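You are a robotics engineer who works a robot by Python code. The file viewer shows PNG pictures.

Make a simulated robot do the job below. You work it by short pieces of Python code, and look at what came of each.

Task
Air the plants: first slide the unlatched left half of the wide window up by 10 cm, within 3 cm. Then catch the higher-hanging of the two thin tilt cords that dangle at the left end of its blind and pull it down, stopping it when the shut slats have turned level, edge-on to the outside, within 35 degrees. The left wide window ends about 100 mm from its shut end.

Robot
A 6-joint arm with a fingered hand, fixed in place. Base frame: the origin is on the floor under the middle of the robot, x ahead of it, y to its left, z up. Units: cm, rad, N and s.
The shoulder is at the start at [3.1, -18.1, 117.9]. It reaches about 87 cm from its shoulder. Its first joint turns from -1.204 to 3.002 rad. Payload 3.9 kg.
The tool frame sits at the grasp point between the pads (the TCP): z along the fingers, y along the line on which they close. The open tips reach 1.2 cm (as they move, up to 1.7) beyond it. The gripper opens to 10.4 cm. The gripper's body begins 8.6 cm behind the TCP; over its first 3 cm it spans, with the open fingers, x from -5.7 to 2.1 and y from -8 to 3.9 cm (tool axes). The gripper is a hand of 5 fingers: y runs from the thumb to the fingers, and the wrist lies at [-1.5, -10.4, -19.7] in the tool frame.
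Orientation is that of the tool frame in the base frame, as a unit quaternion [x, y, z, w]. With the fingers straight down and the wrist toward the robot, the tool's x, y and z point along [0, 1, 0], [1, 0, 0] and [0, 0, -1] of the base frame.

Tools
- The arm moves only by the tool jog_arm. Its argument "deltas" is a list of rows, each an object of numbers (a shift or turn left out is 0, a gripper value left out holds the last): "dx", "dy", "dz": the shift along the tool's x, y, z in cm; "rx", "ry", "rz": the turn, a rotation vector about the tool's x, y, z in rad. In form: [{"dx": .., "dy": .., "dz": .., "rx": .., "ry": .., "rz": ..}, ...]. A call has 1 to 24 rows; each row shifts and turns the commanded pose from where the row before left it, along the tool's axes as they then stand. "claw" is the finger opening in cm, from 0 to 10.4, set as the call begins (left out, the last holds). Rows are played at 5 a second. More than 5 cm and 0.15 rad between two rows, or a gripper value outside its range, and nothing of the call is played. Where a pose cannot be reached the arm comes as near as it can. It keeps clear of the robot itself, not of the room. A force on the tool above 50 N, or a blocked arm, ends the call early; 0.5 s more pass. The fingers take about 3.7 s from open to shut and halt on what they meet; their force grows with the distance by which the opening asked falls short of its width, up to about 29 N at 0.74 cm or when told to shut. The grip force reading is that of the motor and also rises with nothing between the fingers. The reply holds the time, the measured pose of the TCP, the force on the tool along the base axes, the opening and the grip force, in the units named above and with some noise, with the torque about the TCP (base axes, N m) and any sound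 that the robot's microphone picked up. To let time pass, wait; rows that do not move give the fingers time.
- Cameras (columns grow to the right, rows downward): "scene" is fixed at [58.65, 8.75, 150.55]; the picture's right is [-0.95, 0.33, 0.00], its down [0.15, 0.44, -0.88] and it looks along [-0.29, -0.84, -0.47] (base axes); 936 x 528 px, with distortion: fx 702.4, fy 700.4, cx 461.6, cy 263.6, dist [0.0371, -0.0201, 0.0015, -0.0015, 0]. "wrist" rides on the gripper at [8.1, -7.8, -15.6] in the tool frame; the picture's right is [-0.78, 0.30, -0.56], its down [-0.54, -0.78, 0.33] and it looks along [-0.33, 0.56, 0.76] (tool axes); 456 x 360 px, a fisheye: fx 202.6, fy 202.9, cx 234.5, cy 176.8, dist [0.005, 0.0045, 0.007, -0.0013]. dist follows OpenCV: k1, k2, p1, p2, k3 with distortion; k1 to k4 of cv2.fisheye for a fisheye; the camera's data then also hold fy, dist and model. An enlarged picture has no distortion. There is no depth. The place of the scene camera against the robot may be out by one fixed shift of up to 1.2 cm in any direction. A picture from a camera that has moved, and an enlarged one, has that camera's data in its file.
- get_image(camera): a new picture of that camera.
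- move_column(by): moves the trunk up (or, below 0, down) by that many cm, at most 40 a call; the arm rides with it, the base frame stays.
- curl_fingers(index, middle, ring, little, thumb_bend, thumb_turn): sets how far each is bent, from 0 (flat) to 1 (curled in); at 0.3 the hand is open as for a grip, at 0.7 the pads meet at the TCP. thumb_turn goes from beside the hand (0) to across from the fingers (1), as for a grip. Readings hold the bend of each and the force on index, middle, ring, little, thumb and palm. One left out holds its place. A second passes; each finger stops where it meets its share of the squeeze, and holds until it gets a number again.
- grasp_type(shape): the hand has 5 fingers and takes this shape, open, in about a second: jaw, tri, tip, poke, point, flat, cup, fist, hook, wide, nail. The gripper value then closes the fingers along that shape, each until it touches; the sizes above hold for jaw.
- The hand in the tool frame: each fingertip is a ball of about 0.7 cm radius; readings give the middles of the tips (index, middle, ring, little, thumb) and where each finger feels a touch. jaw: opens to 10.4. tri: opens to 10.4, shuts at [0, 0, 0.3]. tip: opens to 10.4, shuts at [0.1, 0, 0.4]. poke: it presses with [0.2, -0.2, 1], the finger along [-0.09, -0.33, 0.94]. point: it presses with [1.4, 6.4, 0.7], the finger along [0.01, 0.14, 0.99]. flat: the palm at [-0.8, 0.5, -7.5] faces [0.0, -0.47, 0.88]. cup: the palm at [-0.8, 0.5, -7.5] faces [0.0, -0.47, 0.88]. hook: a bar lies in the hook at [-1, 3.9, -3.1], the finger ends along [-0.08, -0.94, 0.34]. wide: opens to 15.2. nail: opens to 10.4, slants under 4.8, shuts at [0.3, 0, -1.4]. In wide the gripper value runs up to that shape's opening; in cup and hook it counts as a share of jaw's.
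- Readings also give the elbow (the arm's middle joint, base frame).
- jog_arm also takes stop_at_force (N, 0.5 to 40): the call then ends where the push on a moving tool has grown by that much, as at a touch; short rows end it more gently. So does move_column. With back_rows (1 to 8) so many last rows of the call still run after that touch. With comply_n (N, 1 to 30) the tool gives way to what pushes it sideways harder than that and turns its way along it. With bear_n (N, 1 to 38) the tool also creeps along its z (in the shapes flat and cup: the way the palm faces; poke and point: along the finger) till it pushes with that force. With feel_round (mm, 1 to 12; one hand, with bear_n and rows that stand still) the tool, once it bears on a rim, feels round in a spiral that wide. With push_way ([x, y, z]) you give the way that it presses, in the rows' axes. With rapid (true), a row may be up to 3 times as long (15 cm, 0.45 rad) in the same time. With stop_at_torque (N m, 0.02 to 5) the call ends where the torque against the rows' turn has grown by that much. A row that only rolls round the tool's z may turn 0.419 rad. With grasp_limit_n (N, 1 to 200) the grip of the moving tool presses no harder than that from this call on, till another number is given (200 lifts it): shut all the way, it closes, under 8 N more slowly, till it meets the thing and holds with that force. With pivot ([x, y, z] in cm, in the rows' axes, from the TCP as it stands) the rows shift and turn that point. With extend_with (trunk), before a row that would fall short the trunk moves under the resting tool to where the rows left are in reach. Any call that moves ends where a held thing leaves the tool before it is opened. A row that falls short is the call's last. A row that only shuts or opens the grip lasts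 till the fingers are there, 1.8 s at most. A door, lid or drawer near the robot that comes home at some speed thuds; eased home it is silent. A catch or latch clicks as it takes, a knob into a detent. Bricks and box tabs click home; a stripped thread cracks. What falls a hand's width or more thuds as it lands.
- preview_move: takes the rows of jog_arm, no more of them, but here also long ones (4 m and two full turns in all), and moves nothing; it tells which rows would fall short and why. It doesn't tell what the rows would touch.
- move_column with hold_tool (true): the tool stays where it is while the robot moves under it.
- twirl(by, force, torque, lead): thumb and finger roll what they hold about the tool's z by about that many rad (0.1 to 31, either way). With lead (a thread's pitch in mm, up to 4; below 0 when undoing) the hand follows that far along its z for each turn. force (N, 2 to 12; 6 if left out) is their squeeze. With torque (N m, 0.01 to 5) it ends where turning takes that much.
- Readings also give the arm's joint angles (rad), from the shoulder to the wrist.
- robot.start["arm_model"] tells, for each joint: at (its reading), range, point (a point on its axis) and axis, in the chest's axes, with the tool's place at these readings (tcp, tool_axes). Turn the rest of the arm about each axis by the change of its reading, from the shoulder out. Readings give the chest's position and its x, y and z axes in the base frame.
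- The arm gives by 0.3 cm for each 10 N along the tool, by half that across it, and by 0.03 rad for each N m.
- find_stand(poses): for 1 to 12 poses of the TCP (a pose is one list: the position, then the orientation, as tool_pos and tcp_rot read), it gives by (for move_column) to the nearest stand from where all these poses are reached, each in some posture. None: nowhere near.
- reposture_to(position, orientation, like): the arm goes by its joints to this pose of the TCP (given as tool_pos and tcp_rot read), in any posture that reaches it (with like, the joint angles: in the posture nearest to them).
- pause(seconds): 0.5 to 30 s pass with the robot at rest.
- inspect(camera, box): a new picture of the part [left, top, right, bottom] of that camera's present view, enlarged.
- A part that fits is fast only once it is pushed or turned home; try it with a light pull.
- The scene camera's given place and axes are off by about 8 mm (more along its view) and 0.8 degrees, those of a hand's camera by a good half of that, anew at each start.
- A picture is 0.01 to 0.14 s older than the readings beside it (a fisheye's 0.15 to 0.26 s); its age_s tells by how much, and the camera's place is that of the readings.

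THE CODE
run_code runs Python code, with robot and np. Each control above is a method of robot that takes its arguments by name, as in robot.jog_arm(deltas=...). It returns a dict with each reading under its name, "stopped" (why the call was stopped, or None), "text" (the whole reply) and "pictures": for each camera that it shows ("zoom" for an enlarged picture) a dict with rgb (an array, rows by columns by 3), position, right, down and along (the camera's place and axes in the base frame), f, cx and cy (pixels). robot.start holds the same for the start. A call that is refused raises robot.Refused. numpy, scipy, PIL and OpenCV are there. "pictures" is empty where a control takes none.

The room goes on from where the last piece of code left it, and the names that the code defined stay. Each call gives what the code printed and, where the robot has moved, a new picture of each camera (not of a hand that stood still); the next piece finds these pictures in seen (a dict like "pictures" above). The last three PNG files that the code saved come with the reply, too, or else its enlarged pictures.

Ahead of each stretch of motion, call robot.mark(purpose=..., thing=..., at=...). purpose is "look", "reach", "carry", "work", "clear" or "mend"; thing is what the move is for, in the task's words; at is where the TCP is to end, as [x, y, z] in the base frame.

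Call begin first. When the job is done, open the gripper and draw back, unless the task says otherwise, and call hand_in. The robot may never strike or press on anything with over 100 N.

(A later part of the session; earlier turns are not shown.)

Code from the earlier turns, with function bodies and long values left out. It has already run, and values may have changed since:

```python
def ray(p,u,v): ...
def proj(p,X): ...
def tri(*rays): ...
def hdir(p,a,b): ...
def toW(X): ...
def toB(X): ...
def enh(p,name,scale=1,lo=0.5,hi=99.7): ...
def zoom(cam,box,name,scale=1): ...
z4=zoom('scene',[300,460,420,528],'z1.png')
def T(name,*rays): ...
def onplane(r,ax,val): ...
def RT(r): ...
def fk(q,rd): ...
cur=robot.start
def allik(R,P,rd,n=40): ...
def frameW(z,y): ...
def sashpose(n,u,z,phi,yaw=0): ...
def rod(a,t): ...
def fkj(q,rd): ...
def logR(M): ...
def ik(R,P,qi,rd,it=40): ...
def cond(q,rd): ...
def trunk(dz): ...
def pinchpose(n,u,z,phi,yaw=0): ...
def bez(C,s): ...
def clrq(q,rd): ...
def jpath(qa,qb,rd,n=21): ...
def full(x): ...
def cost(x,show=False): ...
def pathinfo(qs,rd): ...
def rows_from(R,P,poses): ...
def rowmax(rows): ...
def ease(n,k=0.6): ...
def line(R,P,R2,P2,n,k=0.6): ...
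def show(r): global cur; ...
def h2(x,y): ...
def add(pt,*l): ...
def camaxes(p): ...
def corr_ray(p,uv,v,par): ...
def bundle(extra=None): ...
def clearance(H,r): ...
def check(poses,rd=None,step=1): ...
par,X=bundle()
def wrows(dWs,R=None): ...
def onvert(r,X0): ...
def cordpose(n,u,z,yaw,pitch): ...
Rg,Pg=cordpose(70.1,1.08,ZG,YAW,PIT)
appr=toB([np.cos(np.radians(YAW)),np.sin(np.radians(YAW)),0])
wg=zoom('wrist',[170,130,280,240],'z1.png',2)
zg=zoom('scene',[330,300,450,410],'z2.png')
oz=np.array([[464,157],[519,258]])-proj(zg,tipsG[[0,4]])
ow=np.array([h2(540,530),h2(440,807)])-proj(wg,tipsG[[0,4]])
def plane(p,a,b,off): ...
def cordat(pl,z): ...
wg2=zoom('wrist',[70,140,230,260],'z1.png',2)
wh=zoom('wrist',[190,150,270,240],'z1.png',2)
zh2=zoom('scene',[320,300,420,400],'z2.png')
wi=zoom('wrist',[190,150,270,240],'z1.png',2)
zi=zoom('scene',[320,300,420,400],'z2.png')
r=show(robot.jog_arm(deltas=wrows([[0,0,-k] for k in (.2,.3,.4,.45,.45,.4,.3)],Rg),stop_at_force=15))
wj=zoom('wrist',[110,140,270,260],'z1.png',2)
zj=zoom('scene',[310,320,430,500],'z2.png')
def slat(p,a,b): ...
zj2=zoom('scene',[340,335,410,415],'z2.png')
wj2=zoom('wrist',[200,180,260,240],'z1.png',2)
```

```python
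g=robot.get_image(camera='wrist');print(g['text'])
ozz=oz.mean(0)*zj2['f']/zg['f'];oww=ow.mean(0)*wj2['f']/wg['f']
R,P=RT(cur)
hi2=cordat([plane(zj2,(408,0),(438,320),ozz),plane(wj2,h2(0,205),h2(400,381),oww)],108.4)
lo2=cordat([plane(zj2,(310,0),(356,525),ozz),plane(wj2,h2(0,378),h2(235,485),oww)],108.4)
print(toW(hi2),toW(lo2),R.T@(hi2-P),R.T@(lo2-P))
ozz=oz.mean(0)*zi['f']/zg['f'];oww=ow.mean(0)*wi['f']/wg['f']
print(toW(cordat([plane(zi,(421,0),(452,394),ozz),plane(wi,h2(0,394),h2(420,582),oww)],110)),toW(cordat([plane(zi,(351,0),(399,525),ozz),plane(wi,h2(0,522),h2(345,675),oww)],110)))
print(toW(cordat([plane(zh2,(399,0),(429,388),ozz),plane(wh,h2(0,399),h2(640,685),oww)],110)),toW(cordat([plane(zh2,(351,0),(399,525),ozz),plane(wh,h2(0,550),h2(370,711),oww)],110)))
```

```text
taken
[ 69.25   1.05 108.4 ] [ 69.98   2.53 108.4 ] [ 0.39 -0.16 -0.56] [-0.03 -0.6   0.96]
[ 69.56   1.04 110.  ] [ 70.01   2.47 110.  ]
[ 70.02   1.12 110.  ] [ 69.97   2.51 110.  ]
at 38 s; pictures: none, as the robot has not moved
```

```python
r=show(robot.jog_arm(deltas=wrows([[-.15,0,-.2],[-.15,0,-.3],[-.1,0,-.35],[0,0,-.35],[0,0,-.35],[0,0,-.35],[0,0,-.3],[0,0,-.2]],Rg),stop_at_force=12))
print(r['fingertips'],r['finger_force'])
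wk=zoom('wrist',[110,140,270,260],'z1.png',2)
zk=zoom('scene',[310,320,430,500],'z2.png')
```

```text
t 40.1 stop None tcpW [ 69.66   1.39 105.51] F_W [-1.48  9.55  6.3 ] M [0.08, 0.04, -0.06]
 q [-0.171, 0.902, 0.0, 1.957, 2.213, 0.916, 0.267] chest [-2.27, -0.25, 126.07] bend [0.72, 1.0, 1.0, 1.0, 0.7, 1.0] ff [8.5, 0.0, 0.0, 0.0, 18.5, 0.1] open 0.03
 tipsW [[69.75, 1.46, 105.7], [65.86, -2.4, 103.09], [65.5, -2.41, 101.38], [65.36, -2.49, 100.11], [69.39, 2.03, 105.31]]
  {'touch': [[0.11, -0.02, -0.35], None, None, None, [-0.04, -0.44, -0.41]], "joints allow a turn about the tool's z of": [0.698, -3.665]}
[[0.15, 0.01, 0.16], [-0.91, -0.3, -5.81], [-2.49, -0.56, -6.5], [-3.68, -0.62, -6.99], [-0.27, -0.63, 0.23]] 16.8
at 40 s; pictures: scene, wrist, z1.png, z2.png
```

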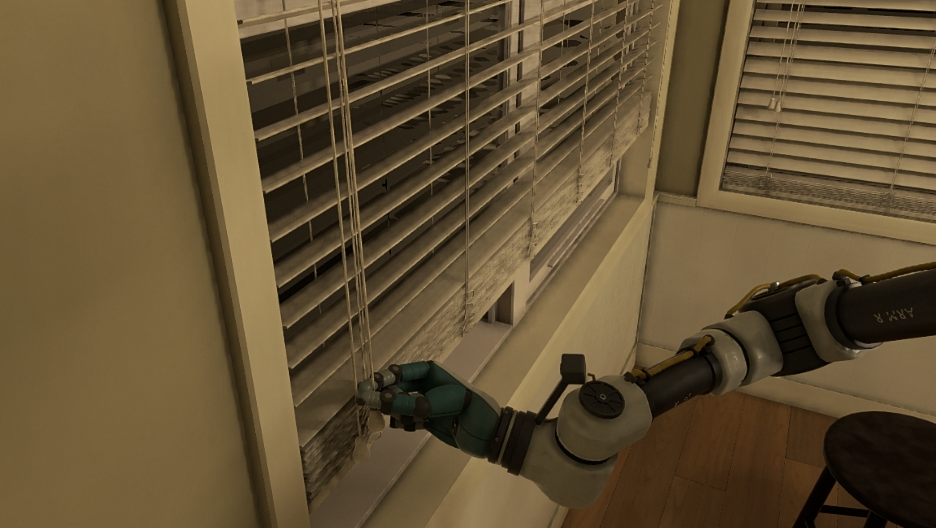

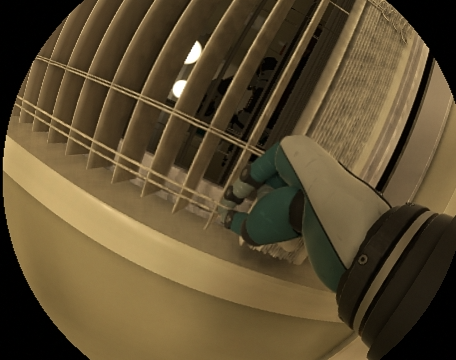

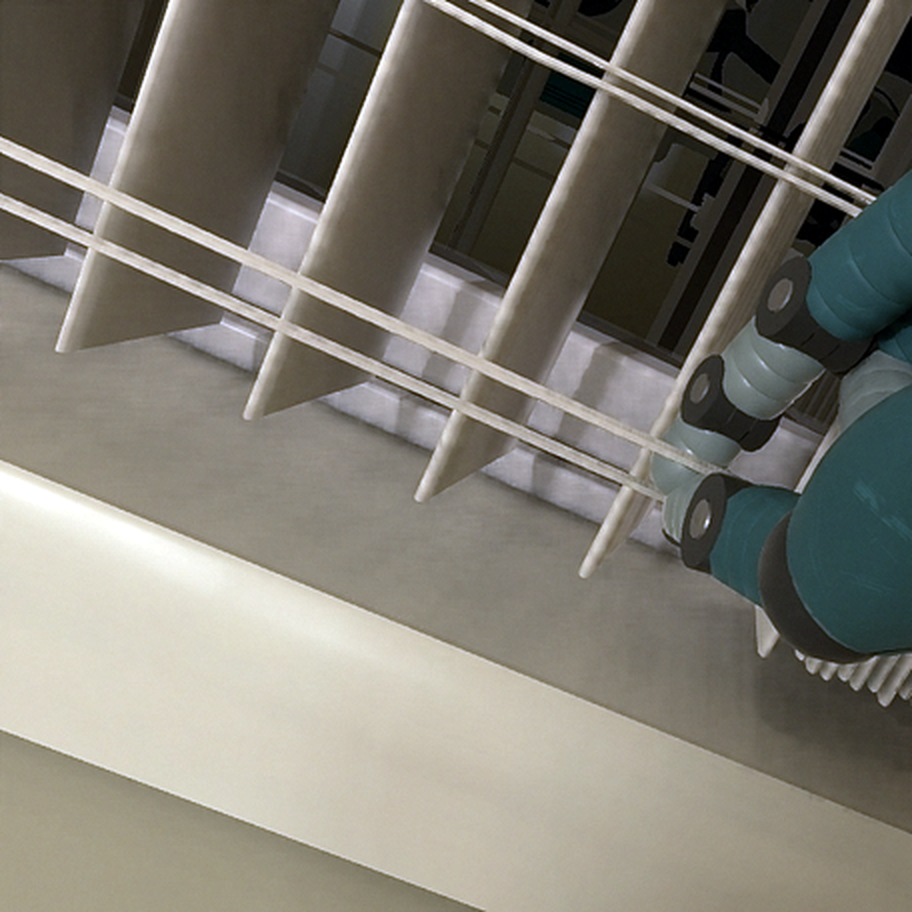

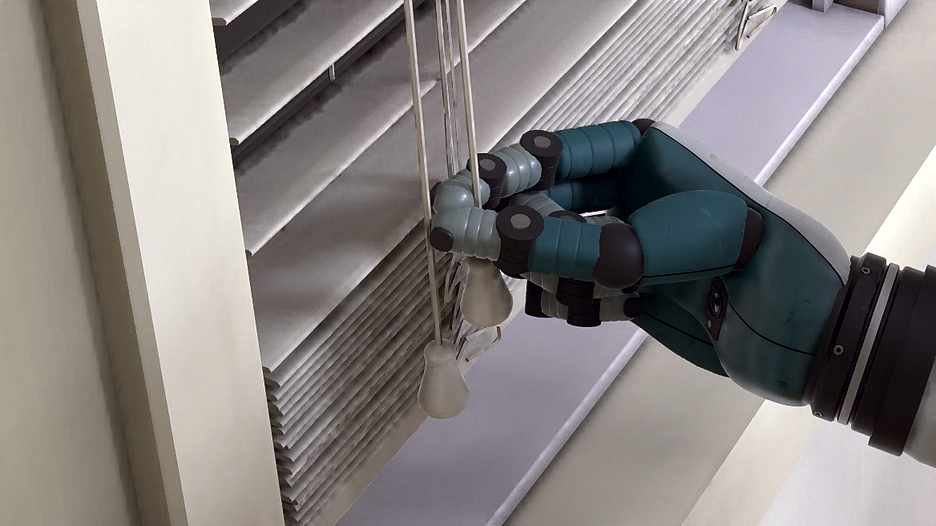

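```python
slat(wk,(66,351),(220,323));slat(wk,(255,418),(370,378));slat(wk,(426,500),(518,444))
print('lo',onvert(corr_ray(zk,(438,343),'S',par),X['lotop']))
```

```text
[ 74.33   7.15 119.67] [ 78.98   7.15 118.21] 17.5
[ 74.98   7.15 115.23] [ 79.71   7.15 113.88] 16.0
[ 74.65   7.15 110.5 ] [ 79.74   7.15 109.04] 16.0
lo (np.float64(3.727022790749951), np.float64(0.029935323763290837))
at 40 s; pictures: none, as the robot has not moved
```

```python
r=show(robot.jog_arm(deltas=wrows([[0,.04,-.2],[0,.04,-.3],[0,.04,-.35],[0,.03,-.35],[0,0,-.2],[0,0,-.1]],Rg),stop_at_force=12))
print(r['fingertips'],r['finger_force'])
wl=zoom('wrist',[110,140,270,260],'z1.png',2)
zl=zoom('scene',[310,320,430,500],'z2.png')
```

```text
t 41.6 stop None tcpW [ 69.56   1.32 104.03] F_W [-1.2   6.15  5.5 ] M [0.03, 0.04, -0.02]
 q [-0.166, 0.848, 0.0, 1.923, 2.155, 0.881, 0.281] chest [-2.34, -0.33, 126.03] bend [0.72, 1.0, 1.0, 1.0, 0.7, 1.0] ff [0.0, 0.1, 0.0, 0.0, 0.1, 0.0] open 0.02
 tipsW [[69.58, 1.53, 104.38], [65.74, -2.45, 101.6], [65.39, -2.45, 99.89], [65.25, -2.53, 98.61], [69.31, 2.04, 103.79]]
  {"joints allow a turn about the tool's z of": [0.698, -3.84]}
[[0.29, -0.12, 0.26], [-0.91, -0.3, -5.81], [-2.49, -0.56, -6.5], [-3.68, -0.62, -6.99], [-0.33, -0.67, 0.29]] 16.7
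at 42 s; pictures: scene, wrist, z1.png, z2.png
```

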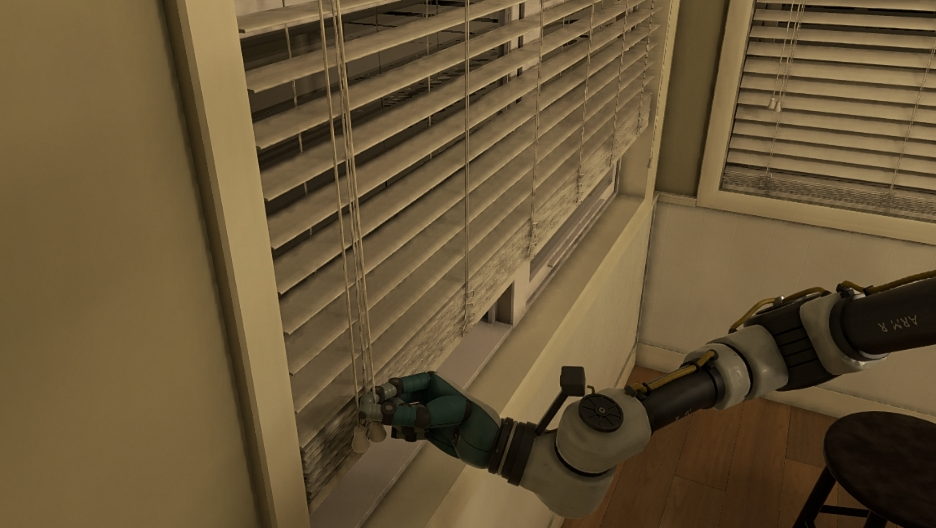

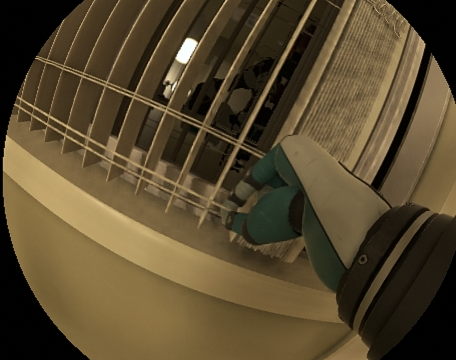

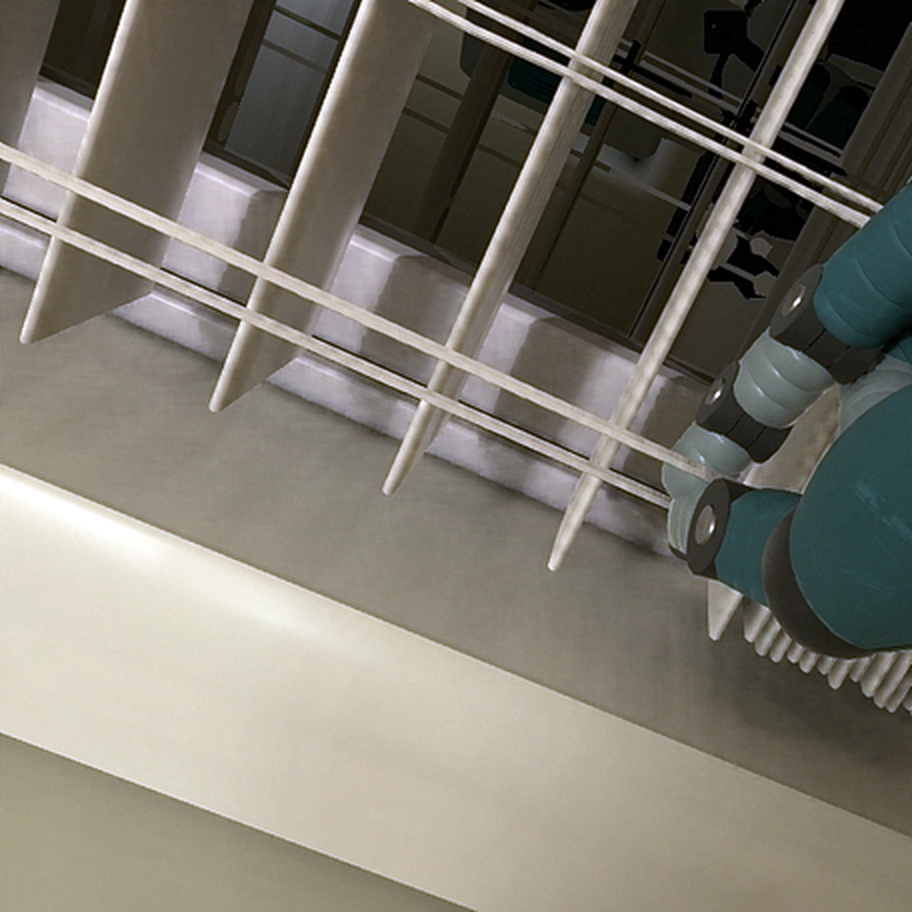

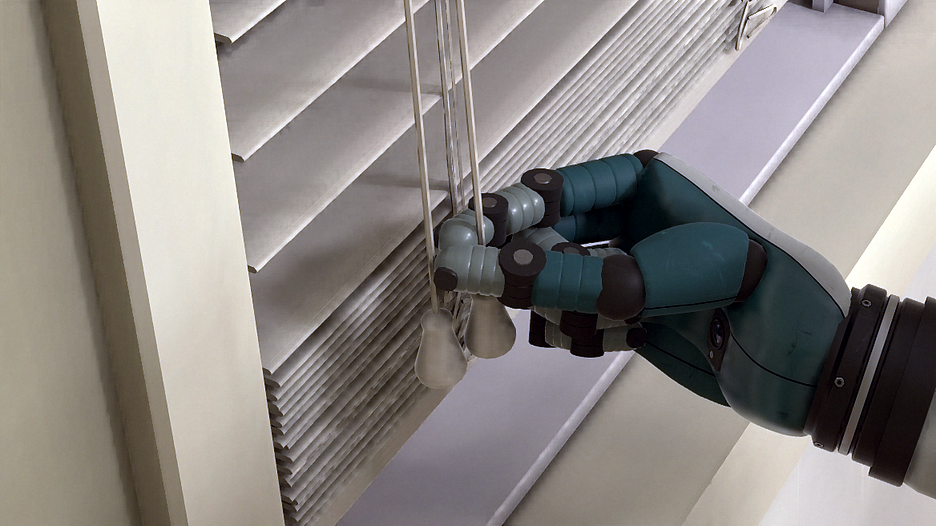

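```python
slat(wl,(31,343),(155,291));slat(wl,(219,411),(300,354))
print('lo',onvert(corr_ray(zl,(435,311),'S',par),X['lotop']),'cam z',wl['position'][2],'edge-on slat',onplane(corr_ray(wl,h2(553,570),'E',par),1,7.15))
Pend=np.array(cur['tool_pos'])+toB([-12,-5,-1])
robot.mark(purpose='clear',thing='higher-hanging tilt cord',at=[float(v) for v in Pend])
r=show(robot.jog_arm(deltas=[{'dx':0.0}]*2,claw=2.8,grasp_limit_n=200))
print(r['fingertips'])
zm=zoom('scene',[310,320,430,500],'z2.png')
```

```text
[ 73.83   7.15 118.69] [ 78.89   7.15 118.61] 0.9
[ 74.38   7.15 114.39] [ 78.99   7.15 114.31] 0.9
lo (np.float64(5.203786829658726), np.float64(0.03602355839887515)) cam z 107.55 edge-on slat [ 73.77   7.15 105.33]
t 43.7 stop None tcpW [ 69.59   1.44 104.02] F_W [ 0.14 -0.57 -0.3 ] M [-0.02, 0.02, -0.02]
 q [-0.162, 0.846, 0.0, 1.93, 2.161, 0.883, 0.269] chest [-2.31, -0.42, 126.1] bend [0.57, 0.93, 0.95, 0.96, 0.57, 1.0] ff [0.0, 0.0, 0.0, 0.1, 0.0, 0.1] open 2.93
 tipsW [[71.55, 0.23, 104.18], [66.36, -1.53, 101.87], [65.92, -1.64, 100.12], [65.6, -1.75, 98.88], [68.11, 3.15, 104.0]]
  {'mean force': [0.03, 0.83, 0.74], "joints allow a turn about the tool's z of": [0.698, -3.84]}
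[[0.03, 2.27, 0.45], [-0.91, -0.41, -4.78], [-2.5, -0.67, -5.6], [-3.62, -0.84, -6.22], [-0.08, -2.25, 0.27]]
at 44 s; pictures: scene, wrist, z2.png
```

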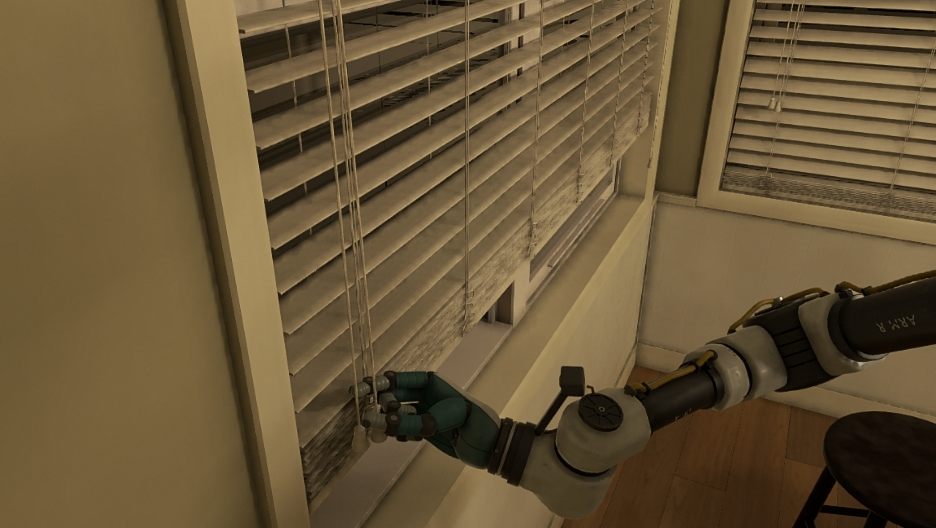

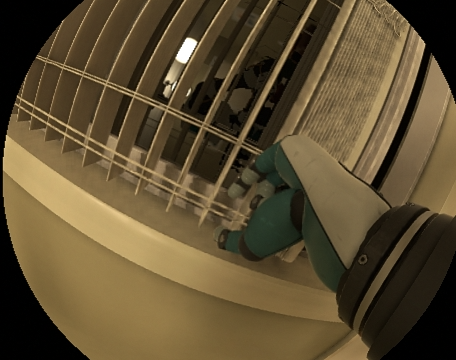

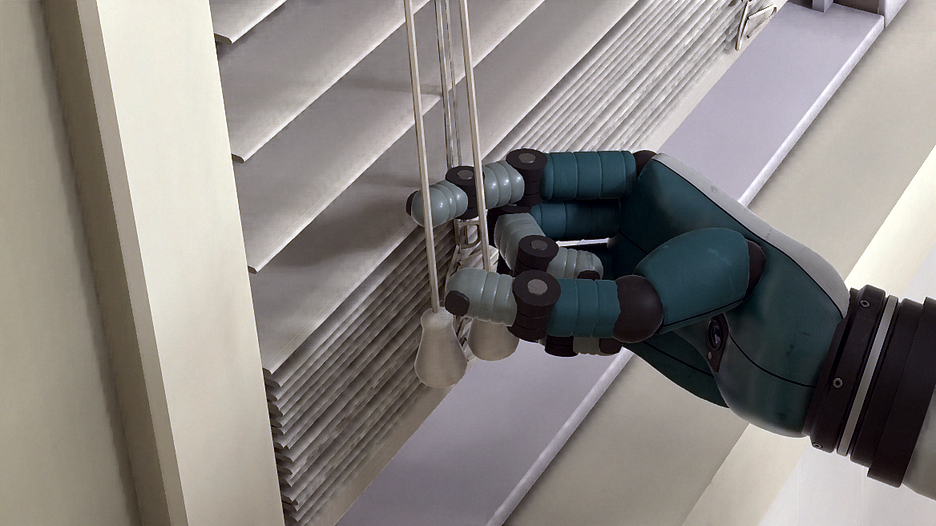

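```python
R,P=RT(cur);R=Rg
Pend=P+toB([-11,-4.5,-3])
robot.mark(purpose='clear',thing='higher-hanging tilt cord',at=[float(v) for v in Pend])
ss=ease(9,.5)
poses=[(R,t) for t in bez([P,P-6*appr,Pend],ss)]
check(poses)
rows=rows_from(R,P,poses)
pv=robot.preview_move(deltas=rows)['text'];print(pv)
assert pv.startswith('every')
r=show(robot.jog_arm(deltas=rows,claw=10.4))
zn=zoom('scene',[230,200,680,528],'z2.png')
wn=zoom('wrist',[330,20,456,200],'z1.png',2)
wn2=zoom('wrist',[110,140,270,280],'z3.png',2)
```

```text
[-0.19  0.88  1.94  2.17  0.9   0.3 ] e 0.00 c 8.9 tcp [ 69.09   0.92 104.01] [ 0.7  5.8  0.3 27.1]
[-0.23  0.9   1.96  2.17  0.93  0.33] e 0.00 c 8.8 tcp [ 68.37   0.24 103.96] [ 1.7  6.8  1.1 27.1]
[-0.29  0.94  2.    2.16  0.98  0.36] e 0.00 c 8.6 tcp [ 67.26  -0.61 103.81] [ 2.2  8.2  2.2 27.1]
[-0.36  0.97  2.04  2.14  1.03  0.4 ] e 0.00 c 8.1 tcp [ 65.72  -1.52 103.5 ] [ 3.2  9.8  3.7 27.1]
[-0.43  0.98  2.09  2.11  1.09  0.43] e 0.00 c 7.7 tcp [ 63.9   -2.26 103.  ] [ 4.5 11.6  5.5 27.1]
[-0.48  0.97  2.13  2.07  1.12  0.44] e 0.00 c 7.5 tcp [ 62.07  -2.73 102.4 ] [ 5.9 13.3  7.3 27.1]
[-0.52  0.94  2.15  2.04  1.13  0.44] e 0.00 c 7.5 tcp [ 60.53  -2.96 101.82] [ 7.  14.6  8.9 27.2]
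[-0.54  0.91  2.17  2.    1.13  0.43] e 0.00 c 7.5 tcp [ 59.41  -3.04 101.37] [ 7.9 15.5 10.  27.3]
[-0.56  0.88  2.18  1.98  1.13  0.43] e 0.00 c 7.5 tcp [ 58.59  -3.06 101.02] [ 8.6 15.9 10.8 27.3]
every row is in reach
fingertips at the last pose, as now bent (base frame): [[39.5, -46.2, 100.8], [34.6, -43.7, 98.4], [34.2, -43.4, 96.7], [33.9, -43.3, 95.4], [39.2, -41.6, 100.5]]
t 46.8 stop None tcpW [ 58.77  -3.73 100.67] F_W [ 0.14 -0.28  0.1 ] M [0.01, 0.02, 0.0]
 q [-0.562, 0.878, 0.0, 2.18, 1.958, 1.127, 0.436] chest [-2.48, -0.33, 125.95] bend [0.3, 0.93, 0.95, 0.96, 0.34, 0.97] ff [0.0, 0.1, 0.1, 0.0, 0.0, 0.0] open 9.29
 tipsW [[63.37, -7.51, 100.63], [55.53, -6.7, 98.53], [55.12, -6.66, 96.83], [54.77, -6.91, 95.54], [54.48, 0.45, 100.72]]
  {"joints allow a turn about the tool's z of": [0.698, -3.142]}
at 48 s; pictures: scene, wrist, z2.png, z1.png, z3.png
```

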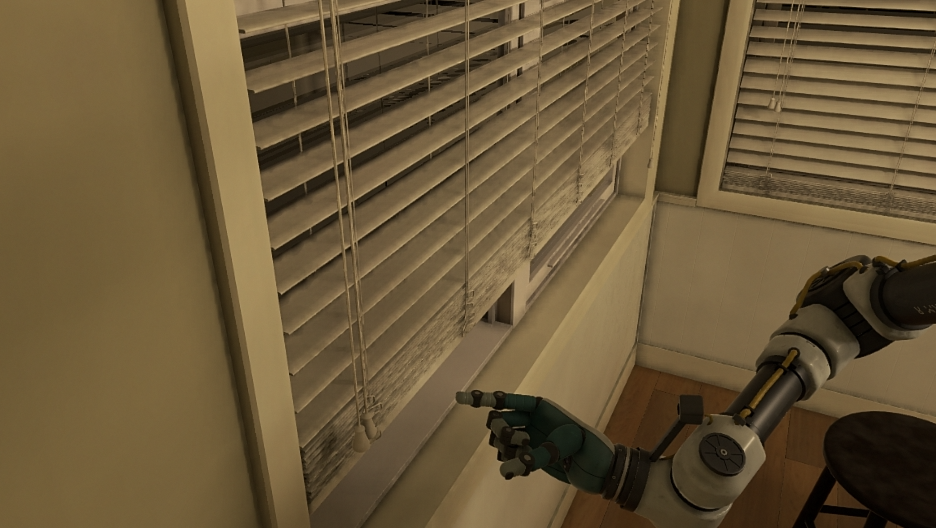

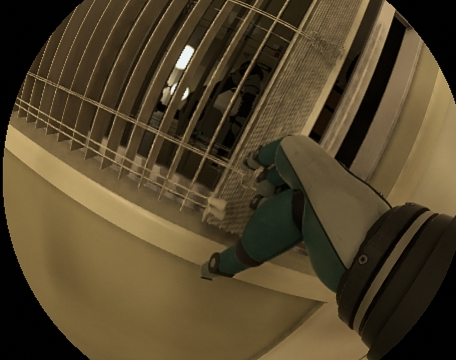

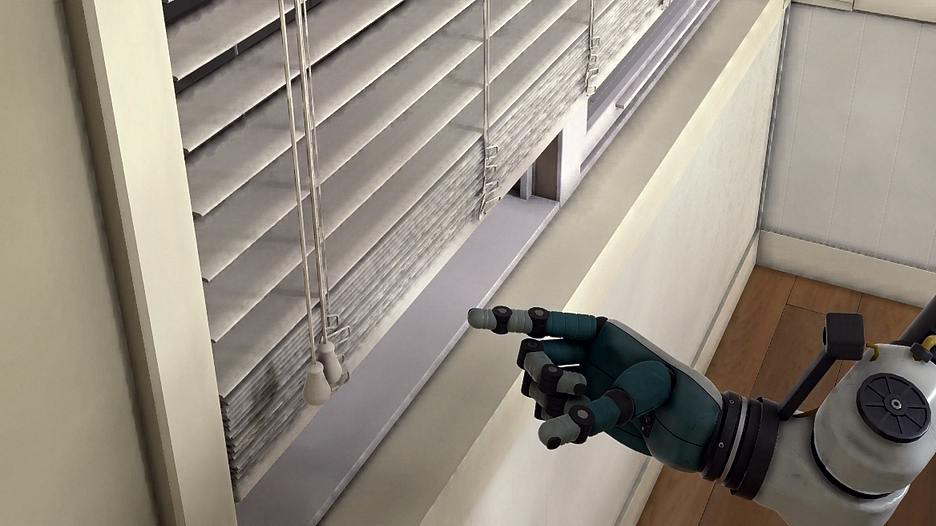

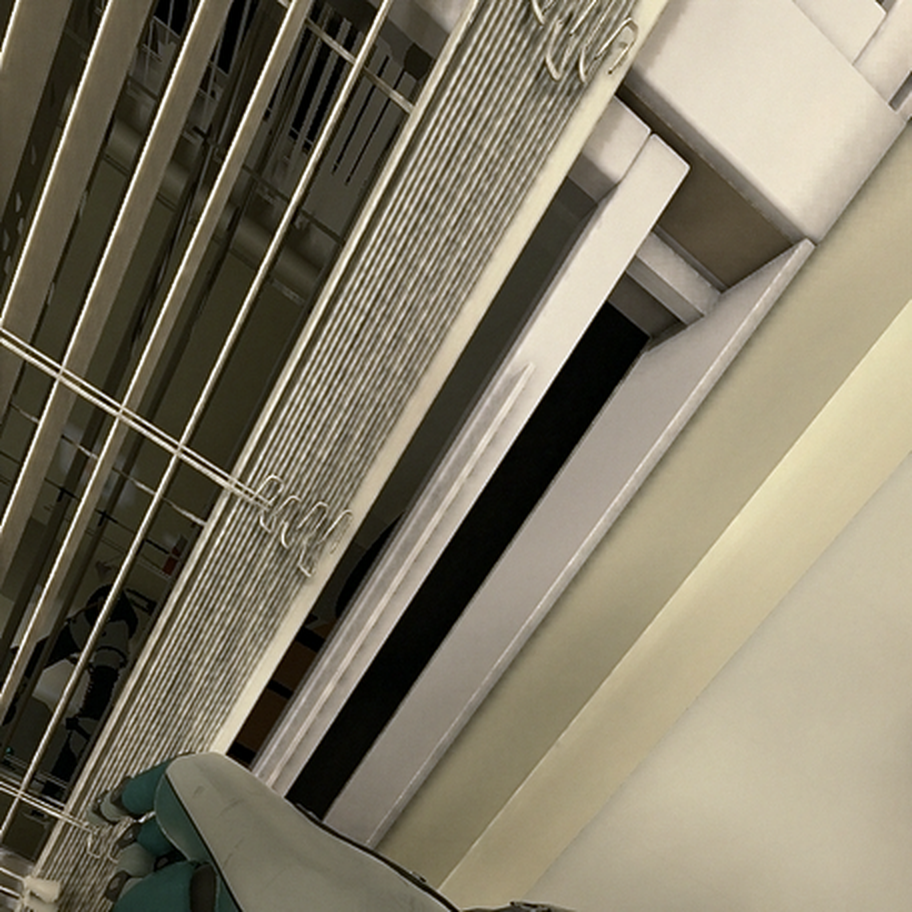

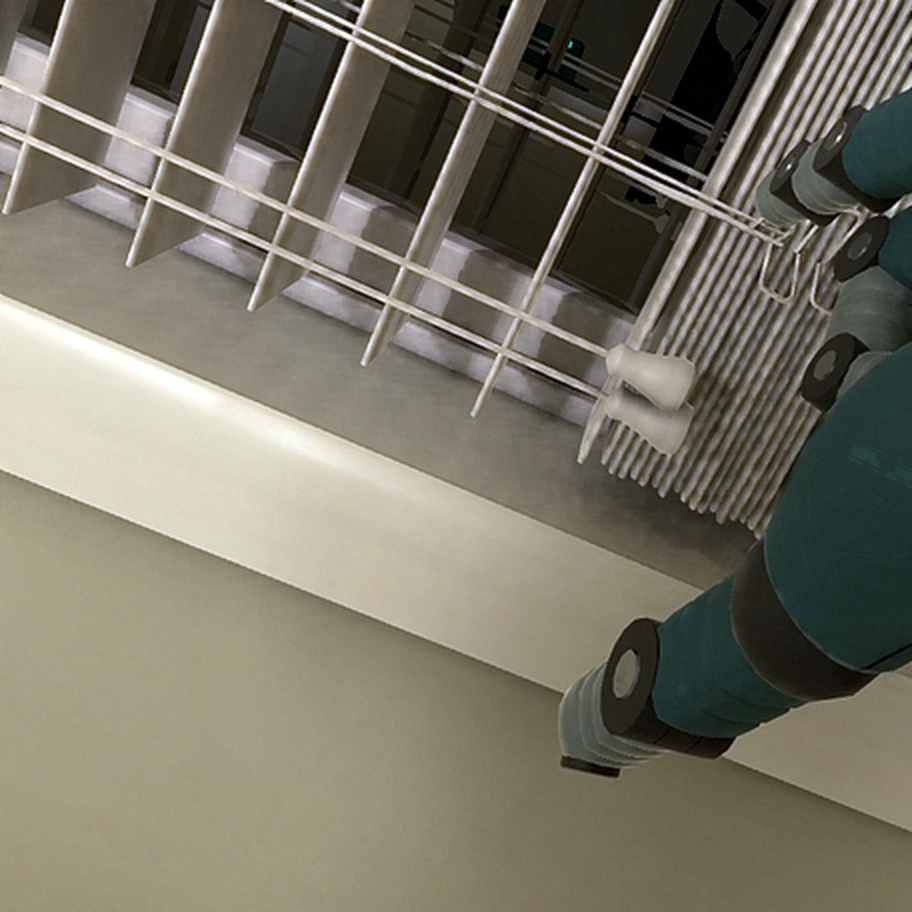

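```python
a=onvert(corr_ray(wn,h2(690,167),'E',par),X['sashBR']);b=onvert(corr_ray(wn,h2(798,243),'E',par),X['sashBR'])
print('sash gap',a,b,a[0]-b[0])
slat(wn2,(10,213),(100,186));slat(wn2,(134,266),(203,233))
```

```text
sash gap (np.float64(10.444694169572395), np.float64(0.09809468112483742)) (np.float64(0.0028817942988030015), np.float64(0.7023498465103574)) 10.441812375273592
[ 74.     7.15 123.37] [ 78.93   7.15 123.27] 1.1
[ 74.1    7.15 118.87] [ 78.85   7.15 118.87] -0.0
at 48 s; pictures: none, as the robot has not moved
```

Request:
hand_in()

```text
Handed in.
```

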